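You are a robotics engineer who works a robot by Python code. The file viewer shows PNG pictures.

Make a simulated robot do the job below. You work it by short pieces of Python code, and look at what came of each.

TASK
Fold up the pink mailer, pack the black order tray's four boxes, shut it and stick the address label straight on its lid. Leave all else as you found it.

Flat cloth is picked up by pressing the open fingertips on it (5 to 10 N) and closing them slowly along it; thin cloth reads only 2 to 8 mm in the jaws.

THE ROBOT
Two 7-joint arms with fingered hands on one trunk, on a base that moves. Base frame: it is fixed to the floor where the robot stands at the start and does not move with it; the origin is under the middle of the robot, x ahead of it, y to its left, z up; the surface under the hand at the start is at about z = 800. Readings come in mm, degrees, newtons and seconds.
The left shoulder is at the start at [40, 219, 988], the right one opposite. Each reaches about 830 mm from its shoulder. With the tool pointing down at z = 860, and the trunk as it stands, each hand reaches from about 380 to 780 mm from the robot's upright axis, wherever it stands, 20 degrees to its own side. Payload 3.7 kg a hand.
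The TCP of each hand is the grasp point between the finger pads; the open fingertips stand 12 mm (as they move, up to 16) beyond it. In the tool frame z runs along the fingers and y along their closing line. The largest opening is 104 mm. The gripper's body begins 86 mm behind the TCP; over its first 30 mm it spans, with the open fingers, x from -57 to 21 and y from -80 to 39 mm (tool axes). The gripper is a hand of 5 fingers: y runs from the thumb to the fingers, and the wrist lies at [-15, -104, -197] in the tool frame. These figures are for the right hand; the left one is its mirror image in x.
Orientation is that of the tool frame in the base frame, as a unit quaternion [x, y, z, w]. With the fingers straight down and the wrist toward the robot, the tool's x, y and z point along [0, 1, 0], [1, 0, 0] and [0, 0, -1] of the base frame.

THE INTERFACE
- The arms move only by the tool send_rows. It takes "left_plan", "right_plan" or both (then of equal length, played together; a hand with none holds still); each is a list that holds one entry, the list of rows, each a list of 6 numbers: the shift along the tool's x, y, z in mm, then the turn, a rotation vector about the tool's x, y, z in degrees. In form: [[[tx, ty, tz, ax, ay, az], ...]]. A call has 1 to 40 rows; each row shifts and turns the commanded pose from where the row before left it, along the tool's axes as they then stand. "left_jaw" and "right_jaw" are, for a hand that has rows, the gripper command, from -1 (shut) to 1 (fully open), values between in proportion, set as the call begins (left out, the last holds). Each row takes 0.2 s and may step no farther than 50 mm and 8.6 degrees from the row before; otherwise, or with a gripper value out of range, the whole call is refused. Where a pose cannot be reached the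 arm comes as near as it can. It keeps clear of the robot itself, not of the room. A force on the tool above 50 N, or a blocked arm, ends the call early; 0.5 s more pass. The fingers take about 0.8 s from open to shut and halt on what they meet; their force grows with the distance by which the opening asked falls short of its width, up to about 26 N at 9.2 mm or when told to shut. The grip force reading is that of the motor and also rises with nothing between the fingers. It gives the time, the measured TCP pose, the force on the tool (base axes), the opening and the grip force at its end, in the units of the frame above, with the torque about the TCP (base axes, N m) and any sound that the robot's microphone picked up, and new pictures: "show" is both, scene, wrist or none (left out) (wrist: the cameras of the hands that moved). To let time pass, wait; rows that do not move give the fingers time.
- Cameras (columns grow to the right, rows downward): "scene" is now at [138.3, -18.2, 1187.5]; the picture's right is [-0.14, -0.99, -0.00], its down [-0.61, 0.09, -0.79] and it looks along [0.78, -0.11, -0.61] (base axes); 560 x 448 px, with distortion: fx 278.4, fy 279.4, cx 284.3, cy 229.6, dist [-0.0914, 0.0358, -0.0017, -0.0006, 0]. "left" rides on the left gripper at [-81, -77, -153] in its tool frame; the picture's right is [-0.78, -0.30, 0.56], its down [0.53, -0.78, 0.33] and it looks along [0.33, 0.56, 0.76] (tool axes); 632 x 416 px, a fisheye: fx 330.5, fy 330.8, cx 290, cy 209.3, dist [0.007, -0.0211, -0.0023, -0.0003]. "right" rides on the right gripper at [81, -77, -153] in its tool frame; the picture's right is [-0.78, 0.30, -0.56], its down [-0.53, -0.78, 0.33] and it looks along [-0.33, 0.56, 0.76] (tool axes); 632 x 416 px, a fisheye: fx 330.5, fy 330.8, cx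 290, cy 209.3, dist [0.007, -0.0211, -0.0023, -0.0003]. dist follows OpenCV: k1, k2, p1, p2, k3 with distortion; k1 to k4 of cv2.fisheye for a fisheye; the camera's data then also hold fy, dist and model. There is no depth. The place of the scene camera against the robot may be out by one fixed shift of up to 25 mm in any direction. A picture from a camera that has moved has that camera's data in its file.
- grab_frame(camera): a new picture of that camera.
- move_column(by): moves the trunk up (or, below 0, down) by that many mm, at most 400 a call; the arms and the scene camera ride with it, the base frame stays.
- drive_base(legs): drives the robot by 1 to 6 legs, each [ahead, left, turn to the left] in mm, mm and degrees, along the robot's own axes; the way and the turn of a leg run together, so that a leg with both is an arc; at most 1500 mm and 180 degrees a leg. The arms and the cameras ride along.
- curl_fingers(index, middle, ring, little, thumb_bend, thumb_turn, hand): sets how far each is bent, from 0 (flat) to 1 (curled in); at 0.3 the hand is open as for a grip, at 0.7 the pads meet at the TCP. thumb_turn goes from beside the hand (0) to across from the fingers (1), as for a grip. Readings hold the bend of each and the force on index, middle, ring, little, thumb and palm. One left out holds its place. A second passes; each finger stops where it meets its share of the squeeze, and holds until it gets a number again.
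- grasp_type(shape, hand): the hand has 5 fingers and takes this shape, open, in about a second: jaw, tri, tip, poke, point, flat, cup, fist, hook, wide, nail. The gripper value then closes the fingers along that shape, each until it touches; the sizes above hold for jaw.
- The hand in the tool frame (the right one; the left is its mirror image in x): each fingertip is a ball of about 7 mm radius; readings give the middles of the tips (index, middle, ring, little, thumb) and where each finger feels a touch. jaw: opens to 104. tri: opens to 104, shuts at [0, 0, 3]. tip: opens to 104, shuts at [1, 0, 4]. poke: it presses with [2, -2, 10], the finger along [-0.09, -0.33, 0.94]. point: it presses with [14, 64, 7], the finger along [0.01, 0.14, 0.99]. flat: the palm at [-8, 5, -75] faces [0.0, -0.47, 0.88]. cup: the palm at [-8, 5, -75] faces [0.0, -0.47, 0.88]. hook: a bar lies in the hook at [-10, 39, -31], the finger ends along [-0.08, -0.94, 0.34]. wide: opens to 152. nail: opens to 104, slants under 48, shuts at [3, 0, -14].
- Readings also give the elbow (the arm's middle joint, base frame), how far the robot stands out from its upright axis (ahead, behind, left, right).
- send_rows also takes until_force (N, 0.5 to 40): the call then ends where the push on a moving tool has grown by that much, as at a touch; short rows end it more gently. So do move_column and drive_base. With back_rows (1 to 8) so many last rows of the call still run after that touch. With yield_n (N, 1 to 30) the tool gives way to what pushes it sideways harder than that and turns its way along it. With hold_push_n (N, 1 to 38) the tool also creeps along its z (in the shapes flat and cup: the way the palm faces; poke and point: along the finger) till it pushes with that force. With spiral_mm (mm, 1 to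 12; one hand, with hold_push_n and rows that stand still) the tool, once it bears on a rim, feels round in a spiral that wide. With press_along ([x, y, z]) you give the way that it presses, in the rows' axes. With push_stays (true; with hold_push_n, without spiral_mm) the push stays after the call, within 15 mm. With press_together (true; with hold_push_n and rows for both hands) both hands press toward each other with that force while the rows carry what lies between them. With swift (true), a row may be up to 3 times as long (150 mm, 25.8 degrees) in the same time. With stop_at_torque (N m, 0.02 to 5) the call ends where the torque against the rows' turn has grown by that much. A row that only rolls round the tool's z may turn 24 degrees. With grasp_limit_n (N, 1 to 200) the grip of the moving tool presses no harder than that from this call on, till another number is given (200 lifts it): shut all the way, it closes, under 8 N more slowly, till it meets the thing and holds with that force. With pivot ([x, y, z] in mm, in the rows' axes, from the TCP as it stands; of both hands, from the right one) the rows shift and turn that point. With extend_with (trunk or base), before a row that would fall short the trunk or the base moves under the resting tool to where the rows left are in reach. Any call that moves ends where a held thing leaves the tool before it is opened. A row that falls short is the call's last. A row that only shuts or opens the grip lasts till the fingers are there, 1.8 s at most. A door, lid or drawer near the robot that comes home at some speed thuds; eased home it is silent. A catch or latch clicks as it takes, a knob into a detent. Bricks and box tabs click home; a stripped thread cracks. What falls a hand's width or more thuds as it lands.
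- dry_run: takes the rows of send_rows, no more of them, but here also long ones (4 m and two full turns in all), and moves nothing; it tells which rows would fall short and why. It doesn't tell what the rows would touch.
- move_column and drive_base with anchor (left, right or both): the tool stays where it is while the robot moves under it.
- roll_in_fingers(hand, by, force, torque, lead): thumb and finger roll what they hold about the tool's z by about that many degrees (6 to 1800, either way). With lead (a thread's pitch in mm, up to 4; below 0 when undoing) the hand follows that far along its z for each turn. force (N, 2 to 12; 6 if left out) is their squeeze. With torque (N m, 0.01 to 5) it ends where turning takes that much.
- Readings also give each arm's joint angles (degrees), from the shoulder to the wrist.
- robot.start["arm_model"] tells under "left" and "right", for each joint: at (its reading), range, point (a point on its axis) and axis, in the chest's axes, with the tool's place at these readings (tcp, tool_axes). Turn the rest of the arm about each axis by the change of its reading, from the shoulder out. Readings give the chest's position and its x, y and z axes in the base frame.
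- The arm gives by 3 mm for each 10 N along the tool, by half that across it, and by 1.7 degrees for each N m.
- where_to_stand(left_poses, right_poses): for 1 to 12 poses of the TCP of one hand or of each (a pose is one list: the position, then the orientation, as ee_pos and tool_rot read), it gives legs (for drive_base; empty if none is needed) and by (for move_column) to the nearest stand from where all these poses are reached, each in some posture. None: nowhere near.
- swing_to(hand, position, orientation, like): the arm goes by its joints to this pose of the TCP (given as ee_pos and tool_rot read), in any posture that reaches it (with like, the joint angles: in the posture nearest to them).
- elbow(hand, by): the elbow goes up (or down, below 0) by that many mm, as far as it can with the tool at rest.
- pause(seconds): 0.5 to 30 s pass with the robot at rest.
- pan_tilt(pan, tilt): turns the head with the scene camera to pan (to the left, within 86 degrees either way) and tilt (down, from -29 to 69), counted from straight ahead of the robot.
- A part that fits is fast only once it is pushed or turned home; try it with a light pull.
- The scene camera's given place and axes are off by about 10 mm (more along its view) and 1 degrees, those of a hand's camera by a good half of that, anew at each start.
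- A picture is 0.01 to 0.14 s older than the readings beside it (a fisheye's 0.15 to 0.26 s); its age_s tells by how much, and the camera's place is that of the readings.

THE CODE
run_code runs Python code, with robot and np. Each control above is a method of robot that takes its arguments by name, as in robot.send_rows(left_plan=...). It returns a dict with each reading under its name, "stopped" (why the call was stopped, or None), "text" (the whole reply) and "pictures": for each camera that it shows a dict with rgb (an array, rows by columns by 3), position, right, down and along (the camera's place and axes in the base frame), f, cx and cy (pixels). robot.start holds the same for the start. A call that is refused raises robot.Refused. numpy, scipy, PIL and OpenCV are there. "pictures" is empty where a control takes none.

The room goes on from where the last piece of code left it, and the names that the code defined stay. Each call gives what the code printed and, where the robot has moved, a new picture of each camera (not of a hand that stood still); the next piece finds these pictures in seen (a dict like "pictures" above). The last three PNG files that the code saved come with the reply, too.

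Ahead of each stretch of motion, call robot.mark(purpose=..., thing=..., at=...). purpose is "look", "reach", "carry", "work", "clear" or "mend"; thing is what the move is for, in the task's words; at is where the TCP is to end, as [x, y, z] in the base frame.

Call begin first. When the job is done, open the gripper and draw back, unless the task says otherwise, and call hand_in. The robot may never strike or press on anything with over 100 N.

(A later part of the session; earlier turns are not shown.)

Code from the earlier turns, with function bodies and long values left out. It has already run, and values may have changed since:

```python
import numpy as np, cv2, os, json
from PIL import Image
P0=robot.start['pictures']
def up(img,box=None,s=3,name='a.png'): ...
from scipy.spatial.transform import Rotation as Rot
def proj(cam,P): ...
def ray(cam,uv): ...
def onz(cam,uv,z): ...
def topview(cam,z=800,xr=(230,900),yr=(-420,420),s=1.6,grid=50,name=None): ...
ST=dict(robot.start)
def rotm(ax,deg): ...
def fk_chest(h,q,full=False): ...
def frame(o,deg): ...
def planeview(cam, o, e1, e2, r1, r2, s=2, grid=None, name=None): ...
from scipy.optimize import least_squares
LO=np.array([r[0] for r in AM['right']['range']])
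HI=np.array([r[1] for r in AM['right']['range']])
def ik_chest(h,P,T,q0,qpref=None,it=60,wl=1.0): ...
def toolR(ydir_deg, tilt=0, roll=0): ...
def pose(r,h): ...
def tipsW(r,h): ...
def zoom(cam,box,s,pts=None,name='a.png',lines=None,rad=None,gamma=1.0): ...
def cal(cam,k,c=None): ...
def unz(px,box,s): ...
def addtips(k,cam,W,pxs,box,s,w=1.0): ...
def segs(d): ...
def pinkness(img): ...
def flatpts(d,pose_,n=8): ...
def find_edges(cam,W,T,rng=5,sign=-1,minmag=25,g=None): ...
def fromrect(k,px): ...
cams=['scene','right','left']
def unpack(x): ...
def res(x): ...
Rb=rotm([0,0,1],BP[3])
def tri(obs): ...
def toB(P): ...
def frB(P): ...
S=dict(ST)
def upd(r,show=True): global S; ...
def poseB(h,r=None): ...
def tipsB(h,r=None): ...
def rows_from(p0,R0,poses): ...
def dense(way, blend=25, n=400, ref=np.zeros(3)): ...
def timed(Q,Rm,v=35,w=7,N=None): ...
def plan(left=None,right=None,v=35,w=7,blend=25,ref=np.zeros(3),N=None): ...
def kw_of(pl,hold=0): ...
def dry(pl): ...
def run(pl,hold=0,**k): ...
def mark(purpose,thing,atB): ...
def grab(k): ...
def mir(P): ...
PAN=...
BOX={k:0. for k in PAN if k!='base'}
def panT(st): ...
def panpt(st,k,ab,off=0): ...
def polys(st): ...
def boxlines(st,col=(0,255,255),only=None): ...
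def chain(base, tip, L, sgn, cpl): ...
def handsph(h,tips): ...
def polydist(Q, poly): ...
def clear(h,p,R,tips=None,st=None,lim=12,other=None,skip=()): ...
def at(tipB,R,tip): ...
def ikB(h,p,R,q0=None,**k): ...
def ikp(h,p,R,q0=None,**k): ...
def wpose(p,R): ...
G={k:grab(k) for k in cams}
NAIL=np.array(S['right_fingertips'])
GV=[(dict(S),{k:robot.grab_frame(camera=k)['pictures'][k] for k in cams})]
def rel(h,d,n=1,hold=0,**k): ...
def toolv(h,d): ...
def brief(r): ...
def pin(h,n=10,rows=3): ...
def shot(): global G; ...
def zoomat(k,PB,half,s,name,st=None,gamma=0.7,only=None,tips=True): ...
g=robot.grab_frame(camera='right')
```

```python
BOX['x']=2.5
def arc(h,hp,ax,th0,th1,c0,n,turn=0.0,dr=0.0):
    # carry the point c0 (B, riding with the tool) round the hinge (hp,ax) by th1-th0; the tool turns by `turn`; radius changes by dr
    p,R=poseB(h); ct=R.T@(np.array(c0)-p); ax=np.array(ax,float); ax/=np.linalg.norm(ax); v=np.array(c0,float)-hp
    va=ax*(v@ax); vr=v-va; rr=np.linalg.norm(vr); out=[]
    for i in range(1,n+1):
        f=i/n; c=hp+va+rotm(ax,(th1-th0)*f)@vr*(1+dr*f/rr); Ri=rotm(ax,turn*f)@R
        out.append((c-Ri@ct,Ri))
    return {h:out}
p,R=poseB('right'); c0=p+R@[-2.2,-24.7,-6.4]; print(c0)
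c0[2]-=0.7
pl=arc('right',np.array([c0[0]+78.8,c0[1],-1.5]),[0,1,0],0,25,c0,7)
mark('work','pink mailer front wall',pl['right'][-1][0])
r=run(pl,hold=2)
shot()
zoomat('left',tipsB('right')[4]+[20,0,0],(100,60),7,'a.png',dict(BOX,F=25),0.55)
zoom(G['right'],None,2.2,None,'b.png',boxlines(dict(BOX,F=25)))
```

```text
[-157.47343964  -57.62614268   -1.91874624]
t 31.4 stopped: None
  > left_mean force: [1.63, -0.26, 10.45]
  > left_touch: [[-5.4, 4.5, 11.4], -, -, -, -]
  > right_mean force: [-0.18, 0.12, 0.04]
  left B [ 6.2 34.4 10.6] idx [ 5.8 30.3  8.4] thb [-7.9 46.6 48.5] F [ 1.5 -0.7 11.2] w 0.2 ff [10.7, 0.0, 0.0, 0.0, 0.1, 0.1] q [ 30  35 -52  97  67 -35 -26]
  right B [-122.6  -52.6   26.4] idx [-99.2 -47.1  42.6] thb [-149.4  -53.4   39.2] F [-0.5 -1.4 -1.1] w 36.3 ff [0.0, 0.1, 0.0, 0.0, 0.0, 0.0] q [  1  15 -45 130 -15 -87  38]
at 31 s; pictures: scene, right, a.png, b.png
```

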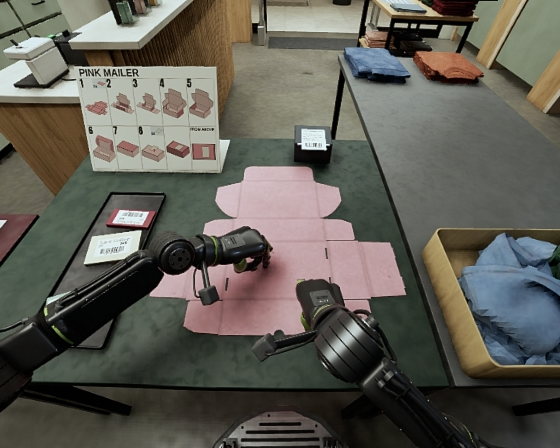

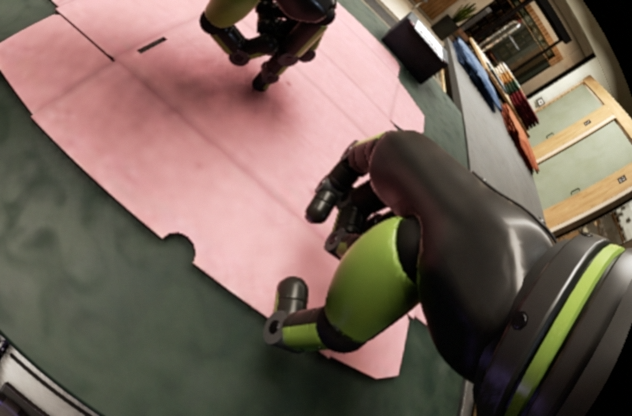

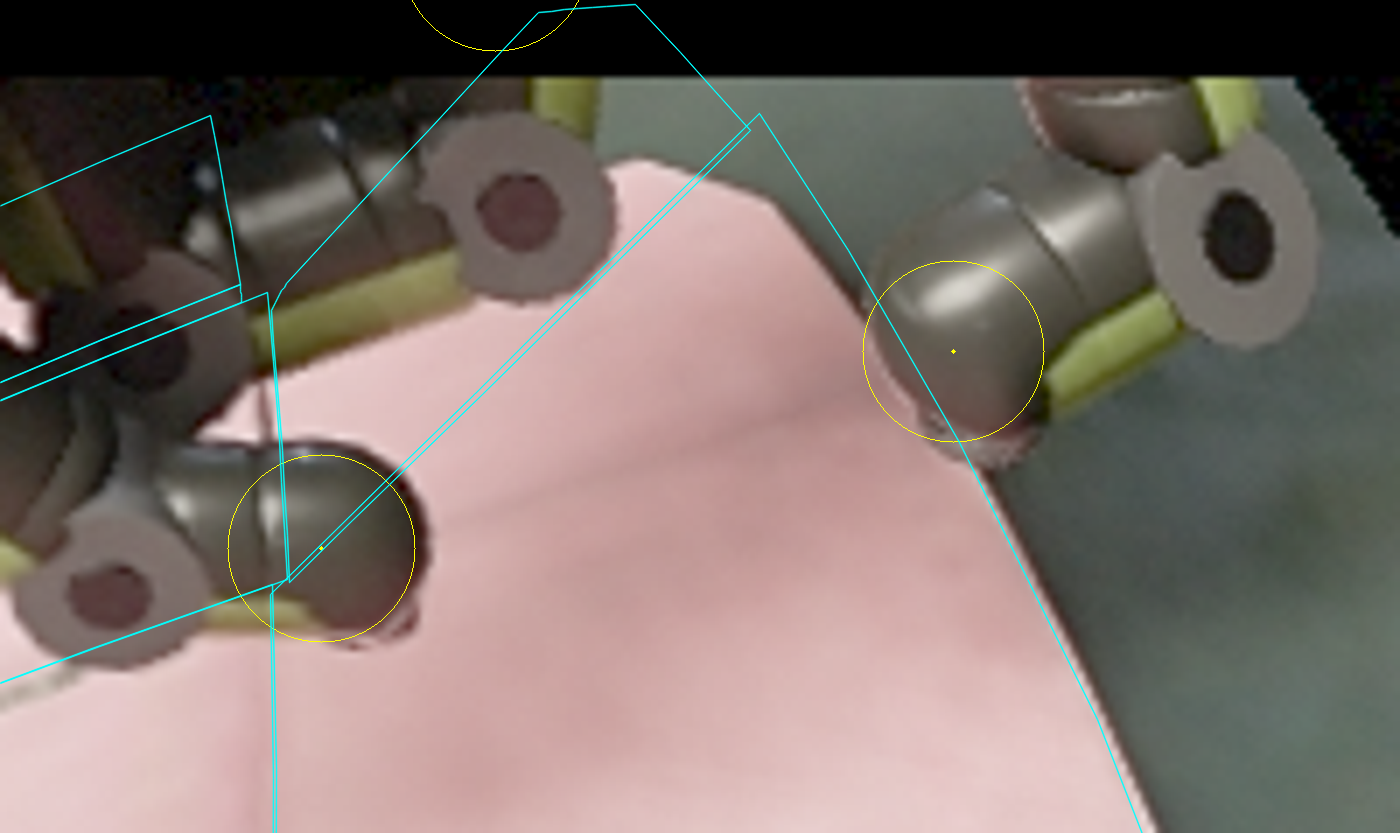

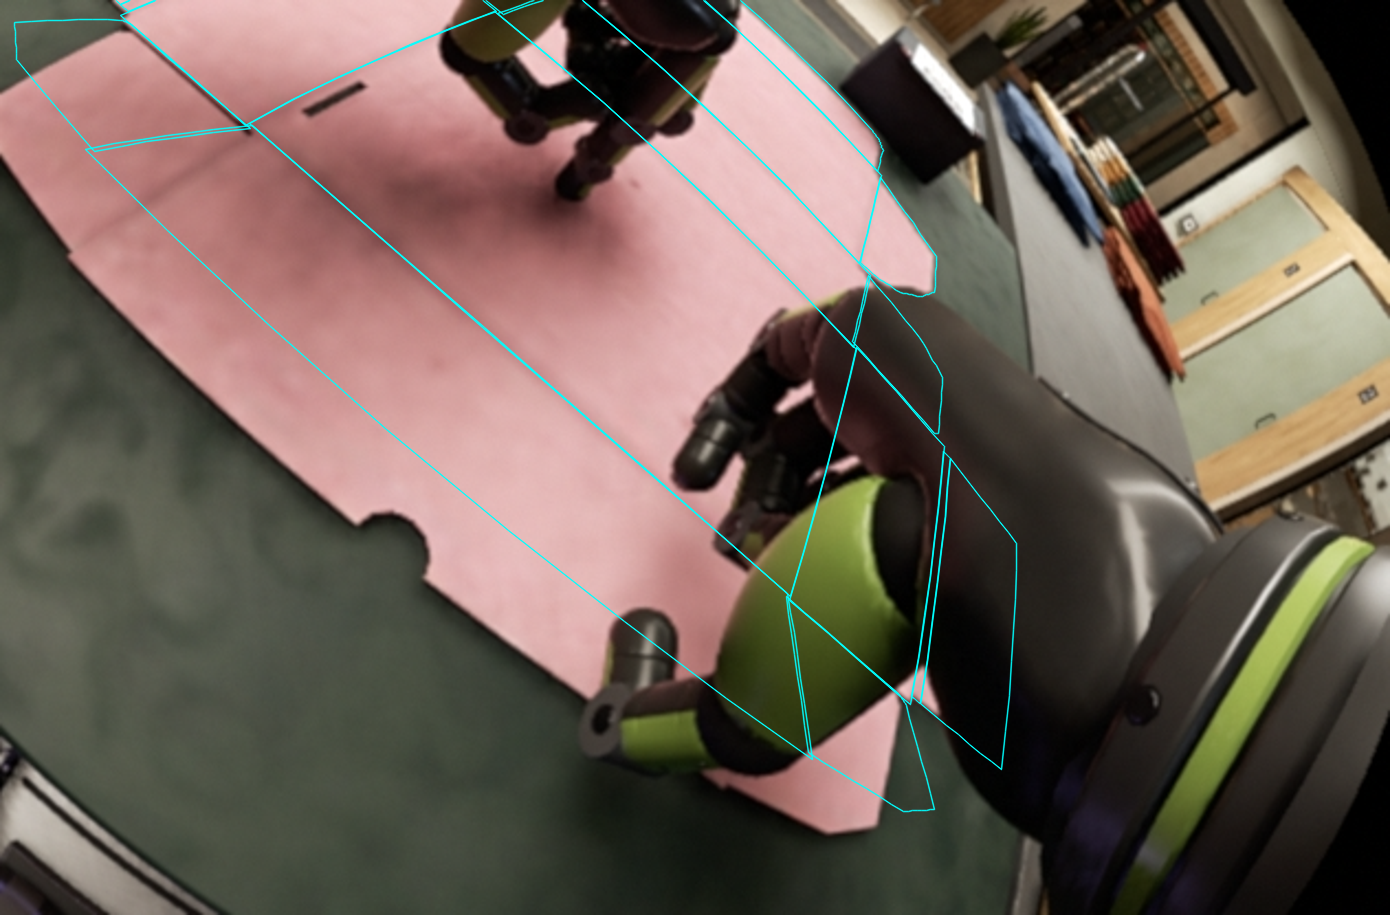

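```python
rng_=np.random.default_rng(0)
def iksols(h,p,R,n=14):
    out=[]
    for i in range(n):
        q0=np.array([rng_.uniform(0,90),rng_.uniform(15,70),rng_.uniform(-90,0),90,rng_.uniform(-150,150),rng_.choice([-70,70]),rng_.uniform(-150,150)])
        q,e,ea,pts=ikB(h,p,R,q0,it=45)
        if e<2 and ea<1 and q[1]<100: out.append((np.minimum(q-LO,HI-q).min(),q,pts[3]))
    out.sort(key=lambda x:-x[0]); res_=[]
    for o_ in out:
        if all(np.abs(o_[1][4:]-x[1][4:]).max()>70 for x in res_): res_.append(o_)
    return res_
for nm,tp,hds in (('front',[-160,-50,7],(120,150,180,210)),('earFR',[-115,-198,7],(-90,-60,-30,240)),('sideR',[0,-288,7],(-90,-60,-30)),('earKR',[115,-198,7],(-90,-60,-30)),('dustR',[255,-184,7],(-90,-60,-30,0))):
    for hd in hds:
        so=iksols('right',*at(tp,toolR(hd,-3),NAIL[0]),n=10)
        print(nm,hd,[(int(m),list(np.round(q).astype(int))) for m,q,e in so[:3]].__repr__().replace('np.int64','').replace('(','').replace(')',''))
```

```text
front 120 [39, [56, 38, -86, 105, -90, 62, 118]]
front 150 [39, [64, 28, -92, 93, -80, 75, 90], 36, [60, 28, -87, 93, 97, -79, -89]]
front 180 [30, [71, 16, -101, 85, -75, 84, 67], 26, [66, 17, -95, 85, 100, -89, -112]]
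front 210 [24, [75, 6, -109, 83, -77, 91, 47], 20, [72, 7, -104, 83, 99, -95, -132]]
earFR -90 [20, [83, 23, -122, 110, -108, 94, 4], 3, [0, -20, -13, 110, -58, -112, 81], 1, [0, -21, -12, 110, 121, 110, -100]]
earFR -60 [20, [82, 27, -126, 122, -129, 95, -14], 13, [-9, -10, -19, 122, -46, -102, 61], 11, [-9, -12, -18, 122, 132, 100, -121]]
earFR -30 [13, [34, 46, -78, 131, 10, -102, 106], 8, [72, 42, -120, 131, -155, 93, -46]]
earFR 240 [21, [81, 23, -117, 98, -93, 94, 17], 9, [80, 24, -116, 98, 86, -95, -163]]
sideR -90 [23, [80, 33, -114, 90, -115, 91, -25], 10, [21, -12, 3, 90, -49, -105, 76], 5, [21, -17, 8, 90, 126, 101, -108]]
sideR -60 [28, [77, 43, -112, 104, -135, 86, -45], 18, [11, -3, -3, 104, -32, -97, 54], 14, [11, -9, 2, 104, 143, 93, -131]]
sideR -30 [31, [35, 52, -61, 112, 21, -82, 86], 12, [66, 56, -100, 112, -151, 73, -75]]
earKR -90 [25, [76, 5, -109, 44, -111, 89, -45], 13, [48, -10, -16, 44, -28, -102, 103], 2, [48, -21, 13, 44, 123, 94, -86]]
earKR -60 [34, [79, 18, -112, 70, -123, 80, -55], 23, [64, 20, -86, 70, 37, -91, 114]]
earKR -30 [39, [64, 32, -89, 84, 34, -75, 94], 8, [24, -8, -4, 84, 156, 81, -147]]
dustR -90 []
dustR -60 []
dustR -30 [11, [66, -3, -52, 14, 18, -53, 57], 10, [65, -13, 41, 14, 114, 49, -136]]
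dustR 0 [29, [66, 12, -72, 31, 53, -44, 26], 22, [73, 13, -100, 32, -105, 38, -149], 5, [72, -17, 96, 32, 104, 37, 156]]
at 31 s; pictures: none, as the robot has not moved
```

```python
def armsph(h,r=None):
    r=r or S; p,R=poseB(h,r); P,rad,_=handsph(h,r[h+'_fingertips']); W=P@R.T+p
    wr=p+R@np.array([-15 if h=='right' else 15,-104,-197.]); el=toB(r[h+'_elbow'])
    ex=np.linspace(wr,el,14); return np.r_[W,ex],np.r_[rad,np.full(14,55.)]
HINGE={}
def free_edges():
    E=[]
    for k,(par,p,ax,poly) in PAN.items():
        if k=='base' or k[0]=='s': continue
        poly=np.array(poly,float)
        for i in range(len(poly)):
            a,b=poly[i],poly[(i+1)%len(poly)]; m=(a+b)/2; L=np.linalg.norm(b-a)
            hinge=any(q[0] is not None and (kk==k or q[0]==k) and abs(np.cross(np.r_[q[2],0],np.r_[a-q[1],0])[2])<2 and abs(np.cross(np.r_[q[2],0],np.r_[b-q[1],0])[2])<2 for kk,q in PAN.items())
            if L<10: continue
            n=max(2,int(L/14))
            for t in (np.arange(n)+.5)/n:
                q=a+(b-a)*t
                if k=='F' and abs(q[1])<16 and q[0]<-150: continue
                if k[0]=='i' and abs(q[1])>284 and 22<abs(q[0])<62: continue
                E.append((k,q,(b-a)/L,hinge))
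    return E
FE=free_edges()
def edgepts(st):
    T=panT(st); W=np.array([T[k][0]@np.r_[q,0]+T[k][1] for k,q,t,h in FE]); D=np.array([T[k][0]@np.r_[t,0] for k,q,t,h in FE]); return W,D
def visible(cam,st,W,own,rs=None,marg=4):
    c=toB(cam['position']); d=W-c; L=np.linalg.norm(d,axis=1); u=d/L[:,None]; ok=np.ones(len(W),bool)
    for h in('left','right'):
        P,r=armsph(h,rs); keep=np.linalg.norm(P-c,axis=1)>r+25; P,r=P[keep],r[keep]
        t=np.clip((P-c)@u.T,0,L[None]); dist=np.linalg.norm(c+t[...,None]*u[None]-P[:,None],axis=2)
        ok&=~(dist<r[:,None]+marg).any(0)
    T=panT(st)
    for k in PAN:
        R,t=T[k]; cl=(c-t)@R; ul=u@R; s=-cl[2]/np.where(np.abs(ul[:,2])<1e-6,1e-6,ul[:,2]); X=cl+s[:,None]*ul; X[:,2]=-0.8
        ok&=~((s>0)&(s<L-4)&(polydist(X,PAN[k][3])<-0.79)&(np.array(own)!=k))
    return ok
def fit(st,free,ks=('scene','left','right'),rngs=(8,4,3),minmag=12,G_=None,verbose=True,hinges=False):
    st=dict(st); G_=G_ or G; own=[e[0] for e in FE]; hin=np.array([e[3] for e in FE])
    gs={k:G_[k]['rgb'].astype(float).mean(2) for k in ks}
    x00=np.array([st[f] for f in free],float)
    for rng in rngs:
        W,D=edgepts(st); ob={}
        for k in ks:
            v=np.where(visible(G_[k],st,W,own)&(hinges|~hin))[0]
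            e=find_edges(G_[k],frB(W[v]),D[v]@Rb.T,rng,0,minmag,gs[k]) if len(v) else []
            if e: ob[k]=(v[[a[0] for a in e]],np.array([a[1] for a in e]),np.array([a[2] for a in e]))
        def rs(x):
            W,_=edgepts(dict(st,**dict(zip(free,x)))); W=frB(W)
            return np.concatenate([((proj(G_[k],W[i])-uv)*n).sum(1)/(0.7 if k=='scene' else 1.5) for k,(i,uv,n) in ob.items()]+[(x-x00)/15])
        s=least_squares(rs,[st[f] for f in free],loss='cauchy',diff_step=None,x_scale=1.0); st.update(zip(free,map(float,s.x)))
    if verbose:
        sd=np.sqrt(np.diag(np.linalg.pinv(s.jac.T@s.jac))); print('fit',{f:'%.1f±%.1f'%(st[f],e) for f,e in zip(free,sd)},{k:len(v[0]) for k,v in ob.items()},'med %.2f'%np.median(np.abs(s.fun)))
    return st
for ks in (('scene',),('left',),('right',),cams): b_=fit(BOX,['x','y','yaw'],ks)
BOX=fit(BOX,['x','y','yaw','F'])
cur=poseB('right'); tgt=at([-170,-68,14],toolR(170,-6),NAIL[0])
way=[at([-120,-62,40],toolR(60,0),NAIL[0]),at([-150,-66,34],toolR(120,-3),NAIL[0]),tgt]
pl=plan(right=way,w=8,ref=np.zeros(3)); print(len(pl['right'])); d_=dry(pl)
oL=('left',*poseB('left'),None)
for p,R in pl['right'][::3]: print(np.round(p),clear('right',p,R,other=oL))
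for th in(0,30,60,90,120):
    c=np.array([-77,-68,0])+rotm([0,1,0],th)@[-80,0,0]+[-4,0,8]; pr_=at(c,toolR(170,-6),NAIL[0]); print(th,clear('right',*pr_,st=dict(BOX,F=th),other=oL),clear('left',*poseB('left'),st=dict(BOX,F=th)))
```

```text
fit {'x': '-0.8±0.3', 'y': '-0.4±0.4', 'yaw': '0.4±0.1'} {'scene': 110} med 0.21
fit {'x': '3.0±0.3', 'y': '-1.7±1.8', 'yaw': '0.9±0.2'} {'left': 49} med 0.34
fit {'x': '3.4±0.3', 'y': '-0.6±1.0', 'yaw': '0.3±0.1'} {'right': 54} med 0.41
fit {'x': '2.3±0.2', 'y': '-0.2±0.5', 'yaw': '0.3±0.1'} {'scene': 111, 'right': 54, 'left': 49} med 0.82
fit {'x': '2.4±0.2', 'y': '-0.1±0.5', 'yaw': '0.3±0.1', 'F': '1.0±0.4'} {'scene': 110, 'left': 48, 'right': 54} med 0.70
22
dry: every row is in reach
right fingertips at the last pose, as now bent (base frame): [[274.0, -123.0, 815.0], [302.0, -123.0, 851.0], [310.0, -108.0, 860.0], [314.0, -98.0, 867.0], [321.0, -142.0, 822.0]]
[-123.  -55.   26.] {}
[-127.  -69.   26.] {}
[-130.  -83.   26.] {}
[-132.  -86.   24.] {}
[-134.  -87.   23.] {}
[-136.  -85.   18.] {}
[-140.  -77.   10.] {}
[-143.  -70.    3.] {'table': ('i2', 8.6)}
0 {'F': ('i2', 3.0), 'table': ('i2', 2.6)} {'base': ('i2', 1.4), 'table': ('i2', 3.0)}
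30 {'F': ('i2', 3.6)} {'base': ('i2', 1.4), 'table': ('i2', 3.0)}
60 {'F': ('i2', 3.8)} {'base': ('i2', 1.4), 'table': ('i2', 3.0)}
90 {'F': ('i2', 3.6)} {'base': ('i2', 1.4), 'table': ('i2', 3.0)}
120 {'F': ('i2', 3.1), 'other': ('l0', 'palm', 49.1)} {'base': ('i2', 1.4), 'F': ('t0', -10.8), 'table': ('i2', 3.0)}
at 31 s; pictures: scene
```

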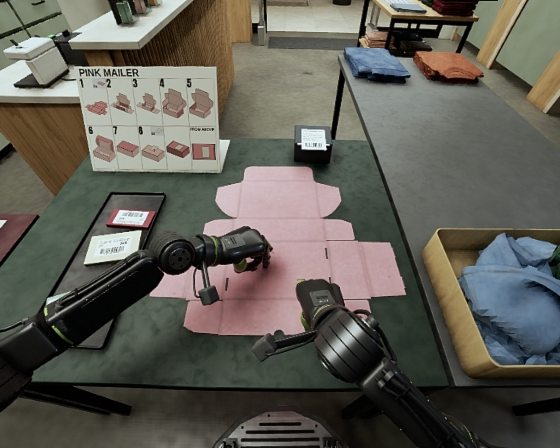

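```python
mark('mend','pink mailer front wall',tgt[0])
r=run(pl)
r=rel('right',[0,0,-11],7,until_force=2)
print(S['right_fingertips'])
shot()
zoomat('left',tipsB('right')[0]+[20,0,0],(100,60),7,'a.png',BOX,0.55)
zoomat('right',tipsB('right')[0],(90,70),6,'b.png',BOX,0.55)
```

```text
t 37.0 stopped: None
  > left_touch: [[-4.4, 3.1, 10.2], -, -, -, -]
  left B [ 5.7 35.1  9.6] idx [ 4.8 33.2  6.5] thb [-8.3 47.1 47.6] F [ 0.8 -0.1 11.1] w 0.2 ff [9.9, 0.1, 0.0, 0.0, 0.1, 0.1] q [ 30  36 -52  98  66 -36 -26]
  right B [-145.1  -70.3    2.1] idx [-171.7  -67.9   13.5] thb [-122.2  -77.3   19.7] F [-0.8  0.2 -0.5] w 36.3 ff [0.1, 0.1, 0.0, 0.0, 0.1, 0.1] q [  48   23  -71   96   83 -101 -101]
t 39.0 stopped: stopped in row 7 (right hand): the force on the tool changed by as much as was asked; the commanded pose now lies on the row's line, as far along as the tool got
  > left_touch: [[-4.0, 5.2, 10.1], -, -, -, -]
  > right_touch: [[5.5, 22.5, -5.6], -, -, -, -]
  left B [ 4.  37.4  9. ] idx [ 3.9 33.1  6.4] thb [-9.9 49.5 47. ] F [-2.3  3.5 10.3] w 0.2 ff [10.8, 0.1, 0.0, 0.1, 0.1, 0.0] q [ 30  36 -52  98  67 -36 -26]
  right B [-146.   -69.6   -5.6] idx [-172.5  -67.2    5.9] thb [-123.1  -76.5   12. ] F [-0.   0.1  0. ] w 36.3 ff [0.8, 0.0, 0.1, 0.1, 0.0, 0.0] q [  48   23  -71   95   82 -100 -102]
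[[2.3, 25.3, -14.0], [-9.2, -4.0, -47.2], [-24.9, -7.0, -55.0], [-35.8, -8.1, -62.4], [2.8, -25.4, -15.1]]
at 39 s; pictures: scene, right, a.png, b.png
```

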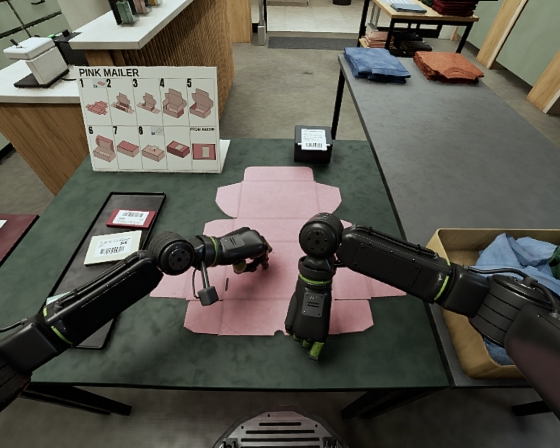

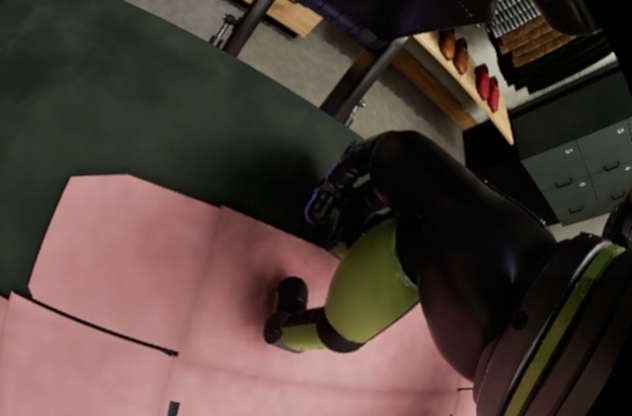

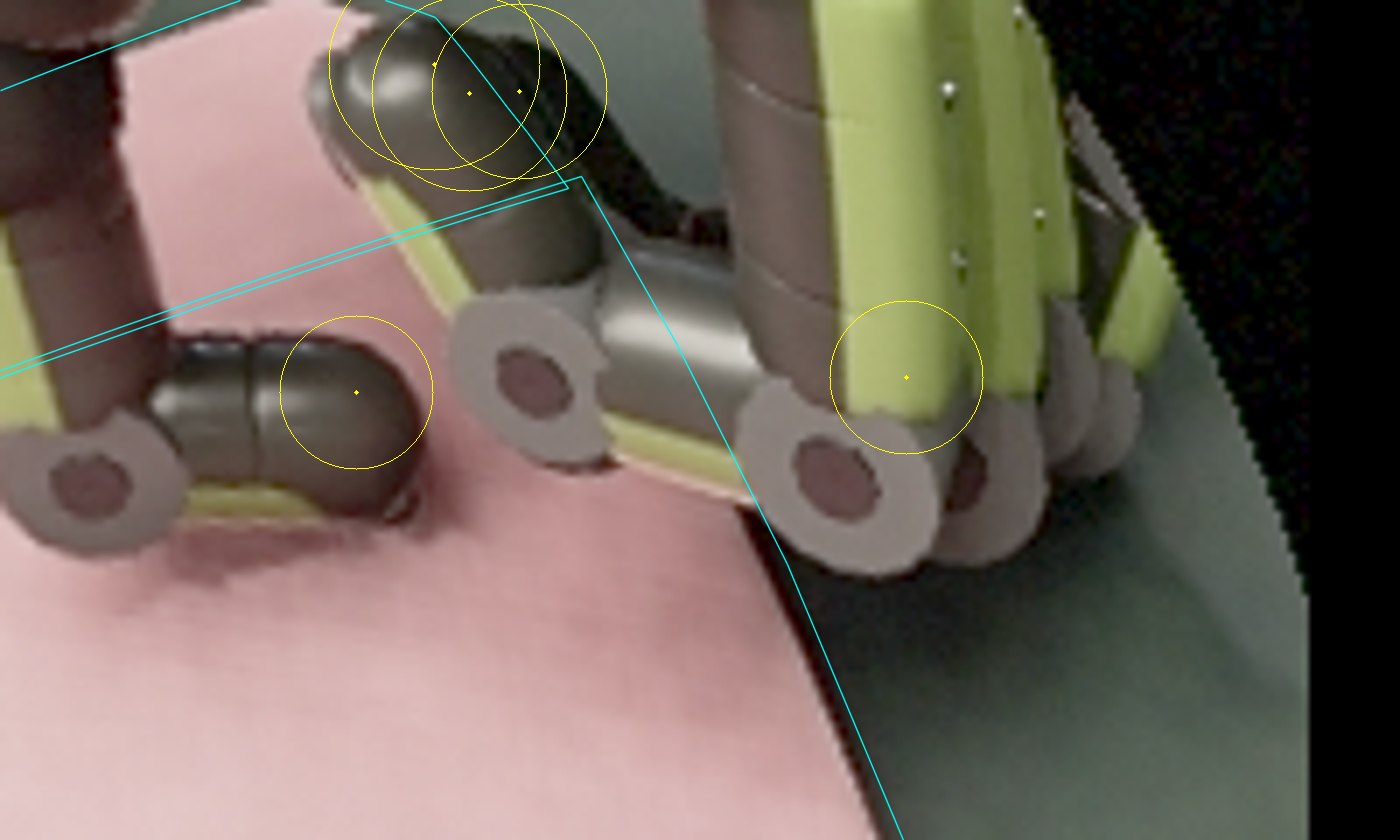

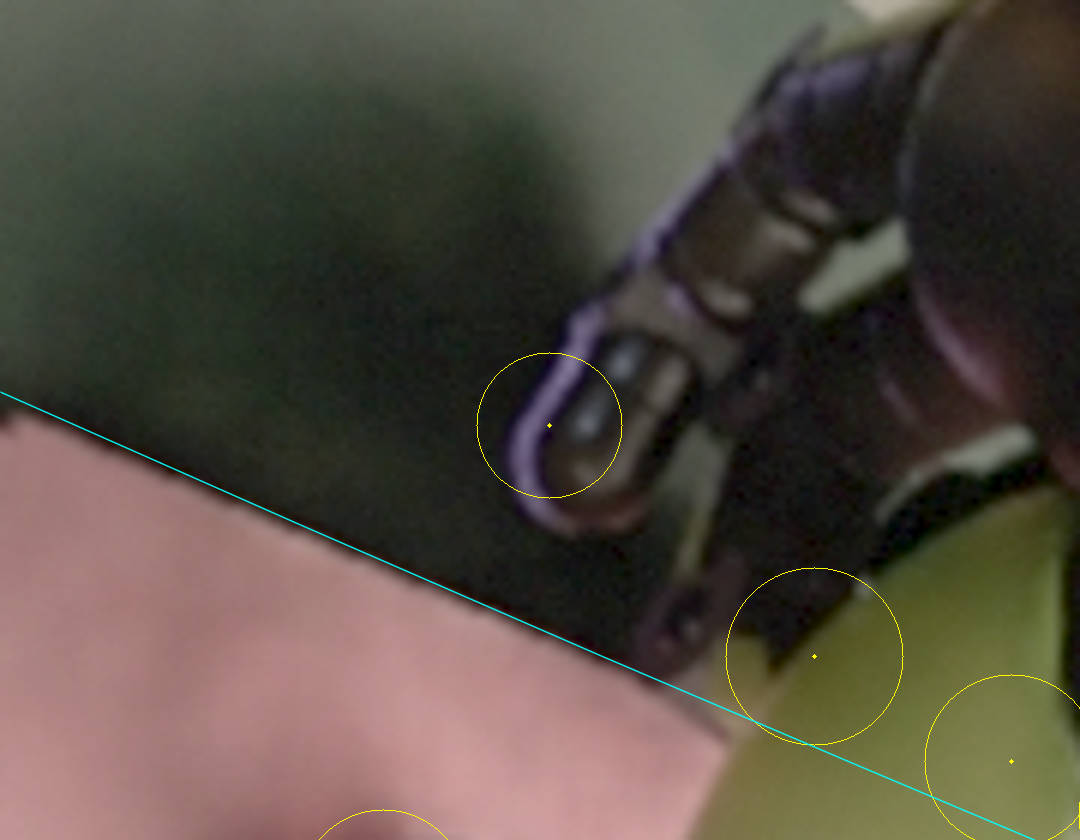

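```python
MOUNT={}
for h in('left','right'):
    p,R=pose(ST,h); c=P0[h]; M=np.stack([c['right'],c['down'],c['along']],1); MOUNT[h]=(R.T@(c['position']-p),R.T@M); print(h,np.round(MOUNT[h][0],2))
def tcp_cam(h,raw=None):
    c=(raw or GV[-1][1])[h]; M=np.stack([c['right'],c['down'],c['along']],1); R=M@MOUNT[h][1].T
    u,s,vt=np.linalg.svd(R); R=u@vt
    return c['position']-R@MOUNT[h][0],R
def shot():
    global G
    raw={k:robot.grab_frame(camera=k)['pictures'][k] for k in cams}
    for h in('left','right'):
        p,R=tcp_cam(h,raw); S[h+'_ee_pos']=list(p); S[h+'_tool_rot']=list(Rot.from_matrix(R).as_quat())
    GV.append((dict(S),raw)); G={k:cal(raw[k],k) for k in cams}; return G
shot(); print(np.round(tipsB('right')[0],1),np.round(tipsB('left')[0],1))
b_=fit(BOX,['x','y','yaw'],('right',))
mark('work','pink mailer front wall',[-132,-69,-6])
dx=(-157.5+b_['x']-68*-np.sin(np.radians(b_['yaw'])))-tipsB('right')[0][0]-2.5; print(dx)
r=rel('right',[dx,0,0],6,hold=3,hold_push_n=2.5,press_along=toolv('right',[0,0,-1]))
print(S['right_fingertips'])
shot(); print(np.round(tipsB('right')[0],1)); b_=fit(BOX,['x','y','yaw'],('right',))
zoomat('left',tipsB('right')[0]+[20,0,0],(100,60),7,'a.png',BOX,0.55)
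zoomat('right',tipsB('right')[0],(90,70),6,'b.png',BOX,0.45)
```

```text
left [ -81.16  -76.84 -153.91]
right [  83.01  -76.61 -151.87]
[-172.2  -63.5    6.5] [ 6.6 34.   5.4]
fit {'x': '2.6±0.9', 'y': '7.2±0.7', 'yaw': '0.8±0.3'} {'right': 22} med 0.20
15.752856764118434
t 41.3 stopped: None
  > left_mean force: [-1.29, 2.98, 9.43]
  > left_touch: [[-3.3, 7.6, 11.0], -, -, -, -]
  > right_mean force: [-3.07, 0.12, 3.38]
  > right_touch: [[0.6, 23.4, -7.1], -, -, -, -]
  left B [ 4.2 37.2  8.9] idx [ 6.4 30.9  5.9] thb [-9.8 49.2 47. ] F [-2.1  2.3 11. ] w 0.2 ff [10.6, 0.1, 0.0, 0.0, 0.1, 0.1] q [ 30  36 -52  97  67 -36 -26]
  right B [-130.7  -69.    -6.3] idx [-158.8  -64.1    3.5] thb [-107.7  -75.9   11.3] F [-3.7 -0.1  3.8] w 37.2 ff [5.1, 0.1, 0.0, 0.0, 0.1, 0.1] q [  49   22  -71   92   83 -101 -104]
[[0.1, 27.4, -12.6], [-9.2, -4.0, -47.2], [-24.9, -7.0, -55.0], [-35.8, -8.1, -62.4], [2.8, -25.4, -15.1]]
[-158.4  -61.6    5.3]
fit {'x': '4.6±1.0', 'y': '5.7±0.8', 'yaw': '0.6±0.4'} {'right': 21} med 0.05
at 41 s; pictures: scene, right, a.png, b.png
```

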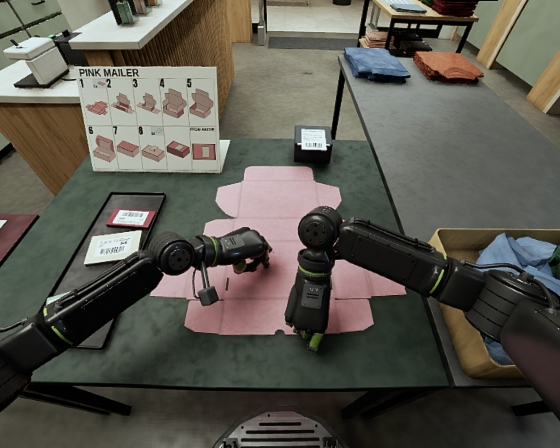

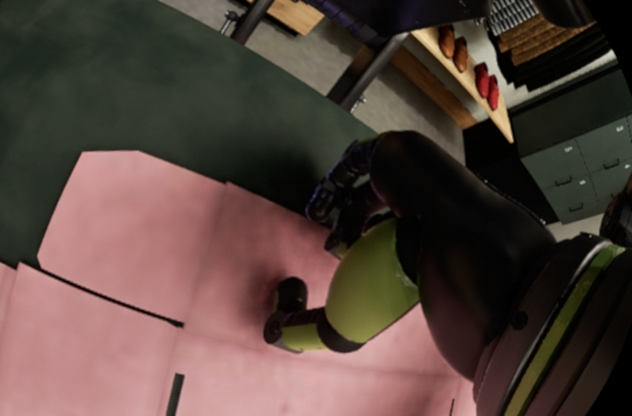

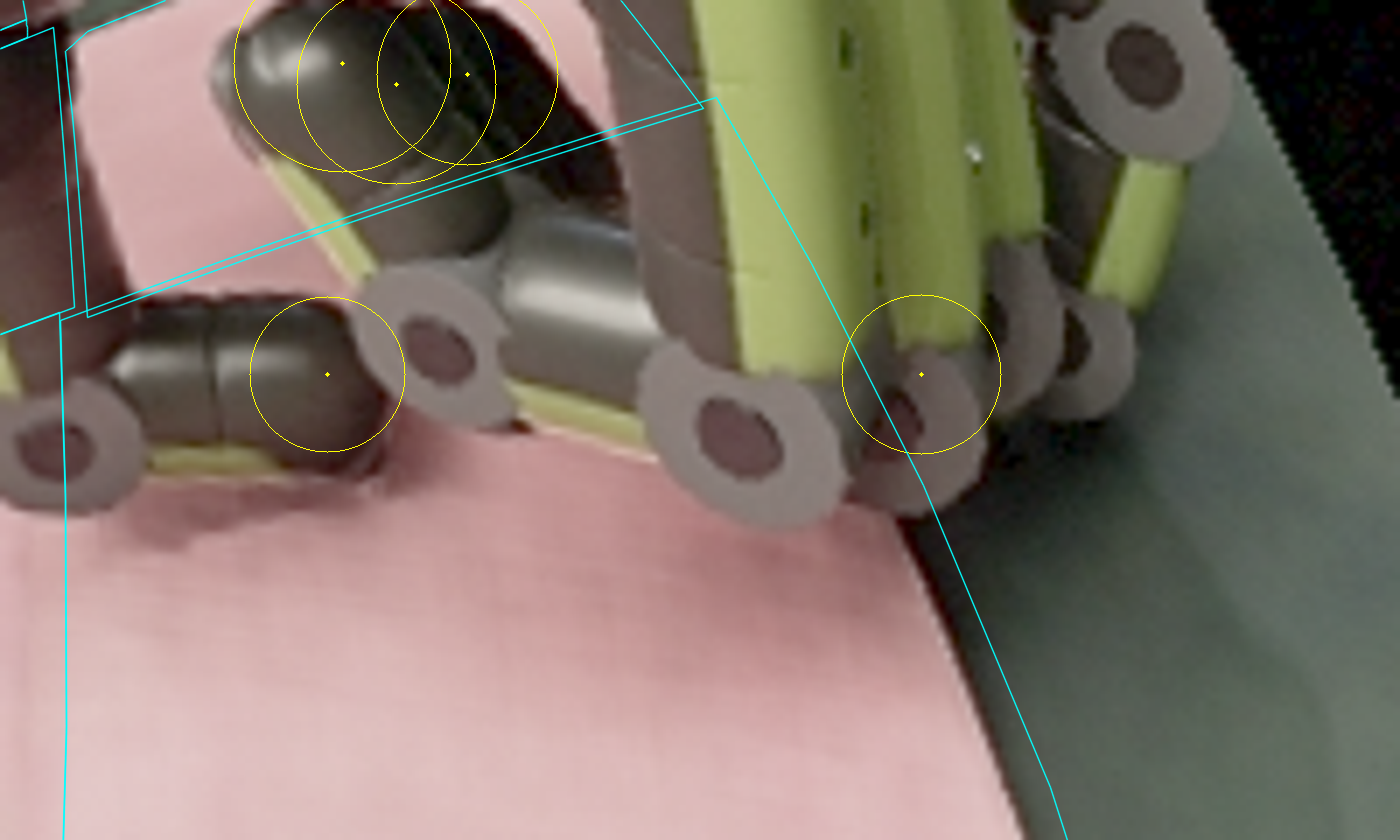

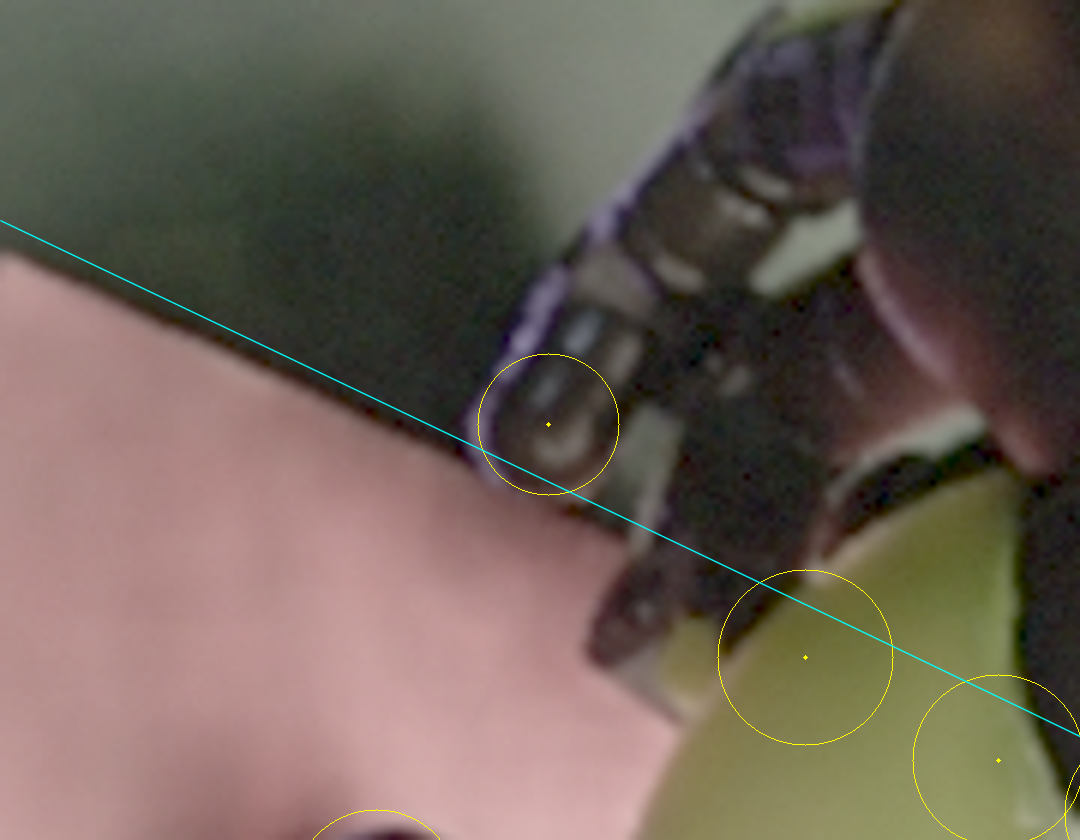

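```python
r=rel('right',[0,0,8],4,hold=2,hold_push_n=3,press_along=toolv('right',[1,0,0]))
print(S['right_fingertips'])
shot(); print(np.round(tipsB('right')[0],1)); b_=fit(dict(BOX,x=4.5),['x','y','yaw','F'],('left',))
zoom(G['left'],None,2.2,None,'a.png',boxlines(dict(b_,F=0)),gamma=0.7)
zoomat('right',tipsB('right')[0],(90,70),6,'b.png',BOX,0.45)
```

```text
t 42.8 stopped: None
  > left_mean force: [0.52, -0.18, 9.42]
  > left_touch: [[-2.5, 6.4, 10.4], -, -, -, -]
  > right_mean force: [-0.22, -0.04, -0.04]
  left B [ 6.6 35.8  9. ] idx [ 7.  30.4  6.9] thb [-7.3 47.8 47.1] F [ 0.7 -0.6  8. ] w 0.2 ff [8.8, 0.0, 0.1, 0.0, 0.1, 0.1] q [ 30  36 -52  97  67 -35 -26]
  right B [-128.7  -69.6    1.8] idx [-155.1  -66.8   13. ] thb [-105.8  -76.5   19.4] F [0.6 1.2 0. ] w 36.3 ff [0.1, 0.1, 0.0, 0.1, 0.0, 0.0] q [  49   22  -70   93   83 -101 -103]
[[1.9, 25.2, -13.8], [-9.2, -4.0, -47.2], [-24.9, -7.0, -55.0], [-35.8, -8.1, -62.4], [2.8, -25.4, -15.1]]
[-156.4  -63.7   14.1]
fit {'x': '5.4±0.8', 'y': '-0.2±1.5', 'yaw': '1.0±0.3', 'F': '2.8±4.6'} {'left': 46} med 0.14
at 43 s; pictures: scene, right, a.png, b.png
```

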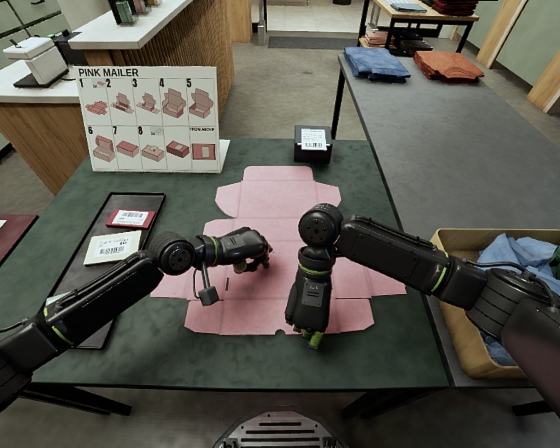

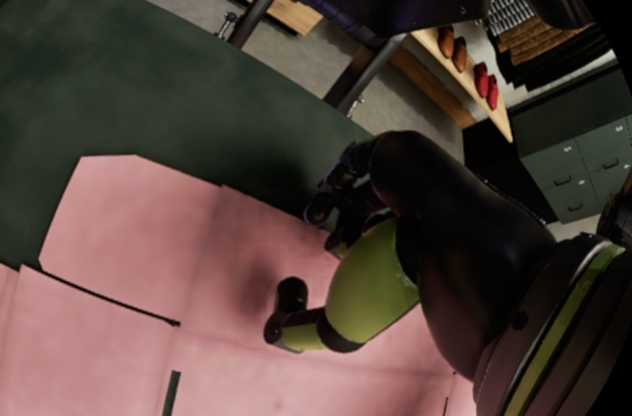

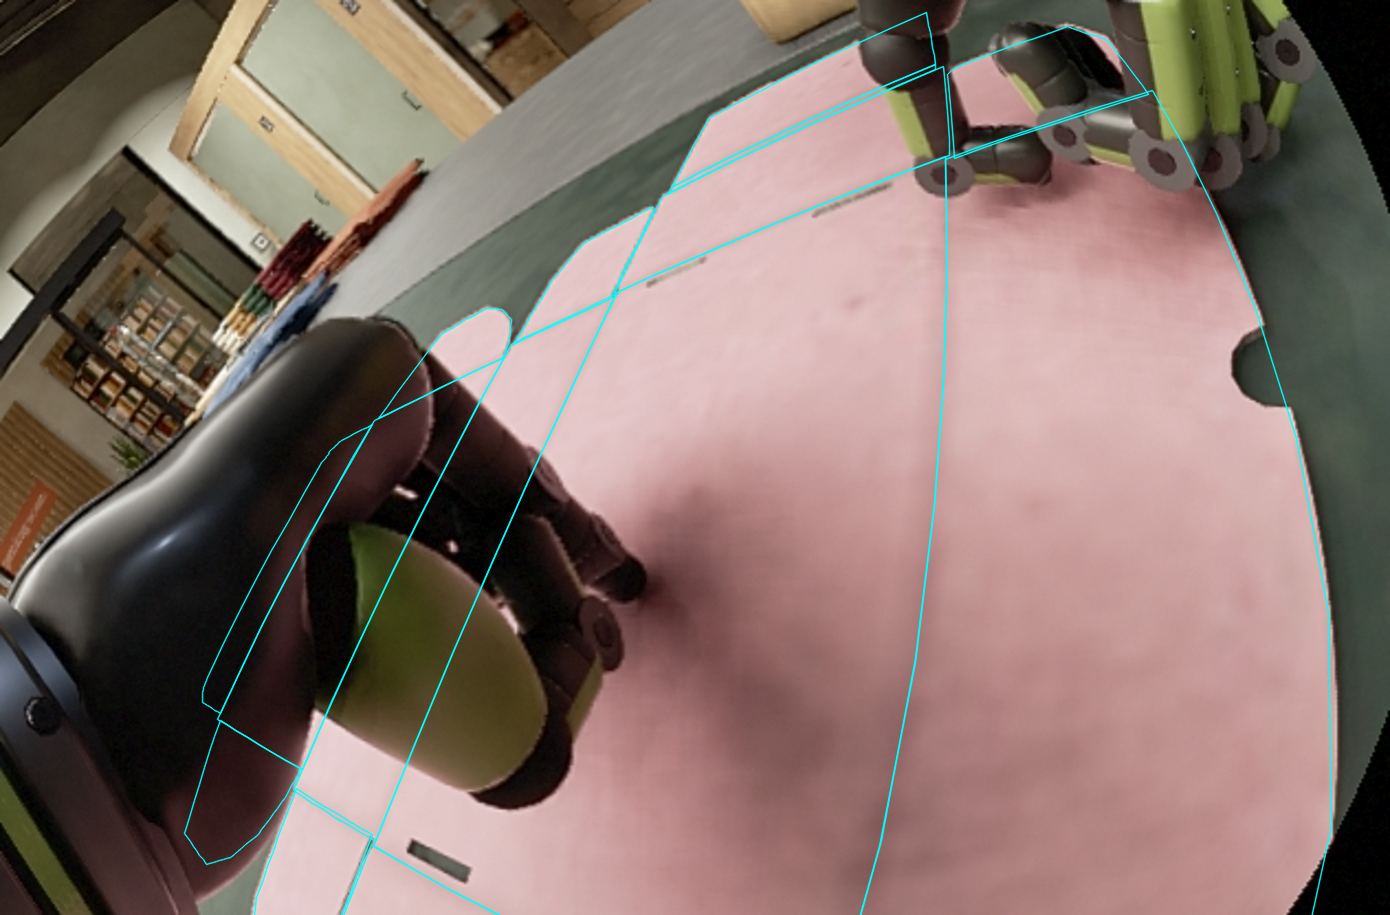

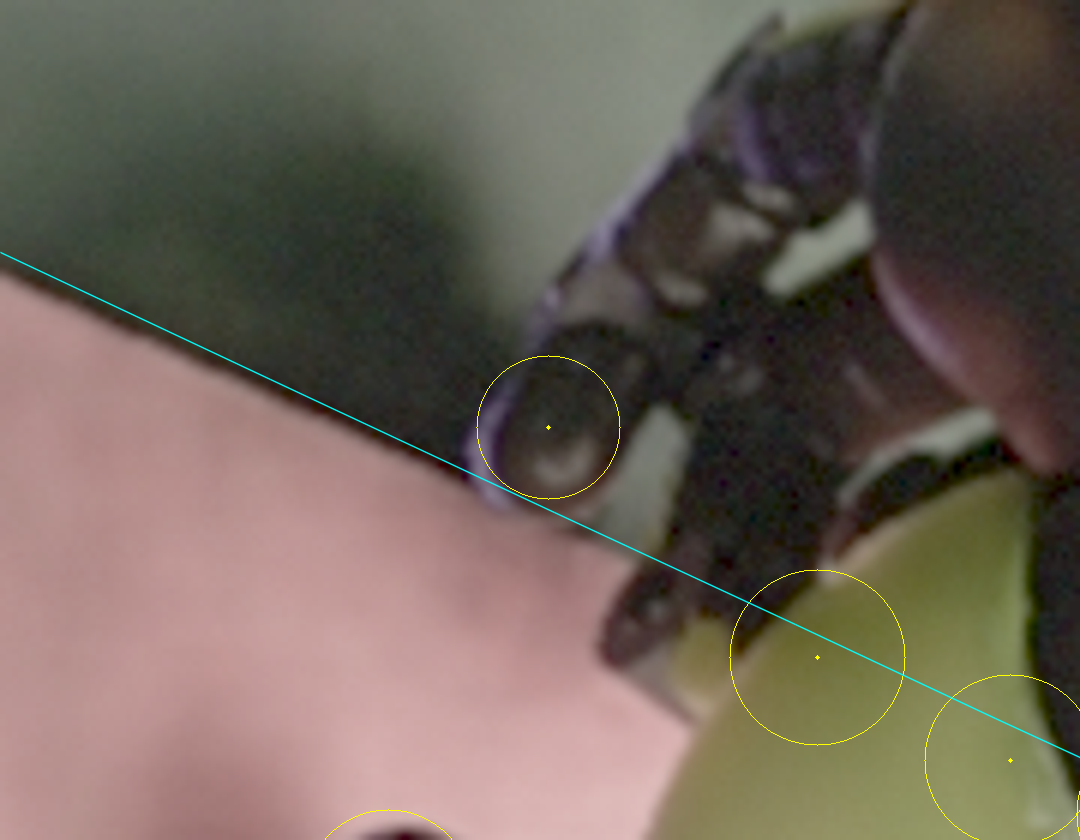

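```python
import matplotlib
for i,(s_,raw) in enumerate(GV):
    print(i,s_['clock'],np.round(toB(raw['right']['position']),1),np.round(toB(raw['left']['position']),1))
ims=[]
for i in (0,1,3):
    s_,raw=GV[i]; c=cal(raw['right'],'right')
    x0_=-157.5+(2.5 if i==3 else 0)
    im=planeview(c,frB([x0_,0,0]),Rb[:,2],Rb[:,1],(-14,10),(-35,30),20,None); ims.append(im)
    prof=im[:,int((30-25)*20):int((30-14)*20)].mean(1); prof2=im[:,int((30+14)*20):int((30+30)*20)].mean(1)
    print(i); print(np.round(prof2[::10].mean(1)).astype(int))
Image.fromarray(np.vstack(ims)).save('a.png')
s_,raw=GV[-1]; c=cal(raw['right'],'right')
zoom(c,(0,240,240,416),6,None,'b.png',gamma=0.7)
```

```text
Traceback (most recent call last):
  File "code26", line 2, in <module>
    import matplotlib
ModuleNotFoundError: No module named 'matplotlib'
at 43 s; pictures: none, as the robot has not moved
```

```python
for i,(s_,raw) in enumerate(GV):
    print(i,s_['clock'],np.round(toB(raw['right']['position']),1),np.round(toB(raw['left']['position']),1))
ims=[]
for i in (0,1,3):
    s_,raw=GV[i]; c=cal(raw['right'],'right')
    x0_=-157.5+(2.5 if i==3 else 0)
    im=planeview(c,frB([x0_,0,0]),Rb[:,2],Rb[:,1],(-14,10),(-35,30),20,None); ims.append(im)
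    prof=im[:,int((30-25)*20):int((30-14)*20)].mean(1); prof2=im[:,int((30+14)*20):int((30+30)*20)].mean(1)
    print(i); print(np.round(prof2[::10].mean(1)).astype(int))
Image.fromarray(np.vstack(ims)).save('a.png')
s_,raw=GV[-1]; c=cal(raw['right'],'right')
zoom(c,(0,240,240,416),6,None,'b.png',gamma=0.7)
```

```text
0 19.3 [-281.3    4.9  155.9] [-129.3  103.1  148. ]
1 25.6 [-245.1   17.6  138.2] [-129.1  105.5  126.4]
2 27.6 [-234.3   15.9  139.1] [-128.5  104.9  125.5]
3 29.1 [-232.1   16.7  138.5] [-126.7  104.9  124.9]
4 31.4 [-223.7   17.1  169.4] [-126.8  104.6  126.8]
5 39.0 [ -99.7 -158.5  153.5] [-126.7  106.4  125.3]
6 39.0 [ -99.7 -158.5  153.5] [-126.7  106.4  125.3]
7 41.3 [ -83.9 -159.   153.8] [-126.8  106.2  124.9]
8 42.8 [ -84.3 -159.1  161.4] [-126.9  104.1  125.3]
0
[189 189 189 189 190 190 190 190 191 191 191 192 191 187 176 154 123  87
  52  27  17  22  33  42  47  50  52  53  54  55  56  57  59  61  62  64
  65  66  67  68  69  70  70  71  71  72  72  73]
1
[191 192 192 192 193 193 193 194 193 193 193 191 185 170 143 108  71  39
  19  17  25  35  42  45  47  48  49  49  50  51  53  54  56  57  58  60
  60  61  62  63  64  64  65  65  66  66  66  66]
3
[175 175 176 176 176 176 175 175 174 172 164 148 122  90  57  30  15  15
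  22  30  35  38  40  40  41  42  43  44  45  46  47  48  50  51  51  52
  53  54  54  55  55  56  56  56  56  56  56  57]
at 43 s; pictures: a.png, b.png
```

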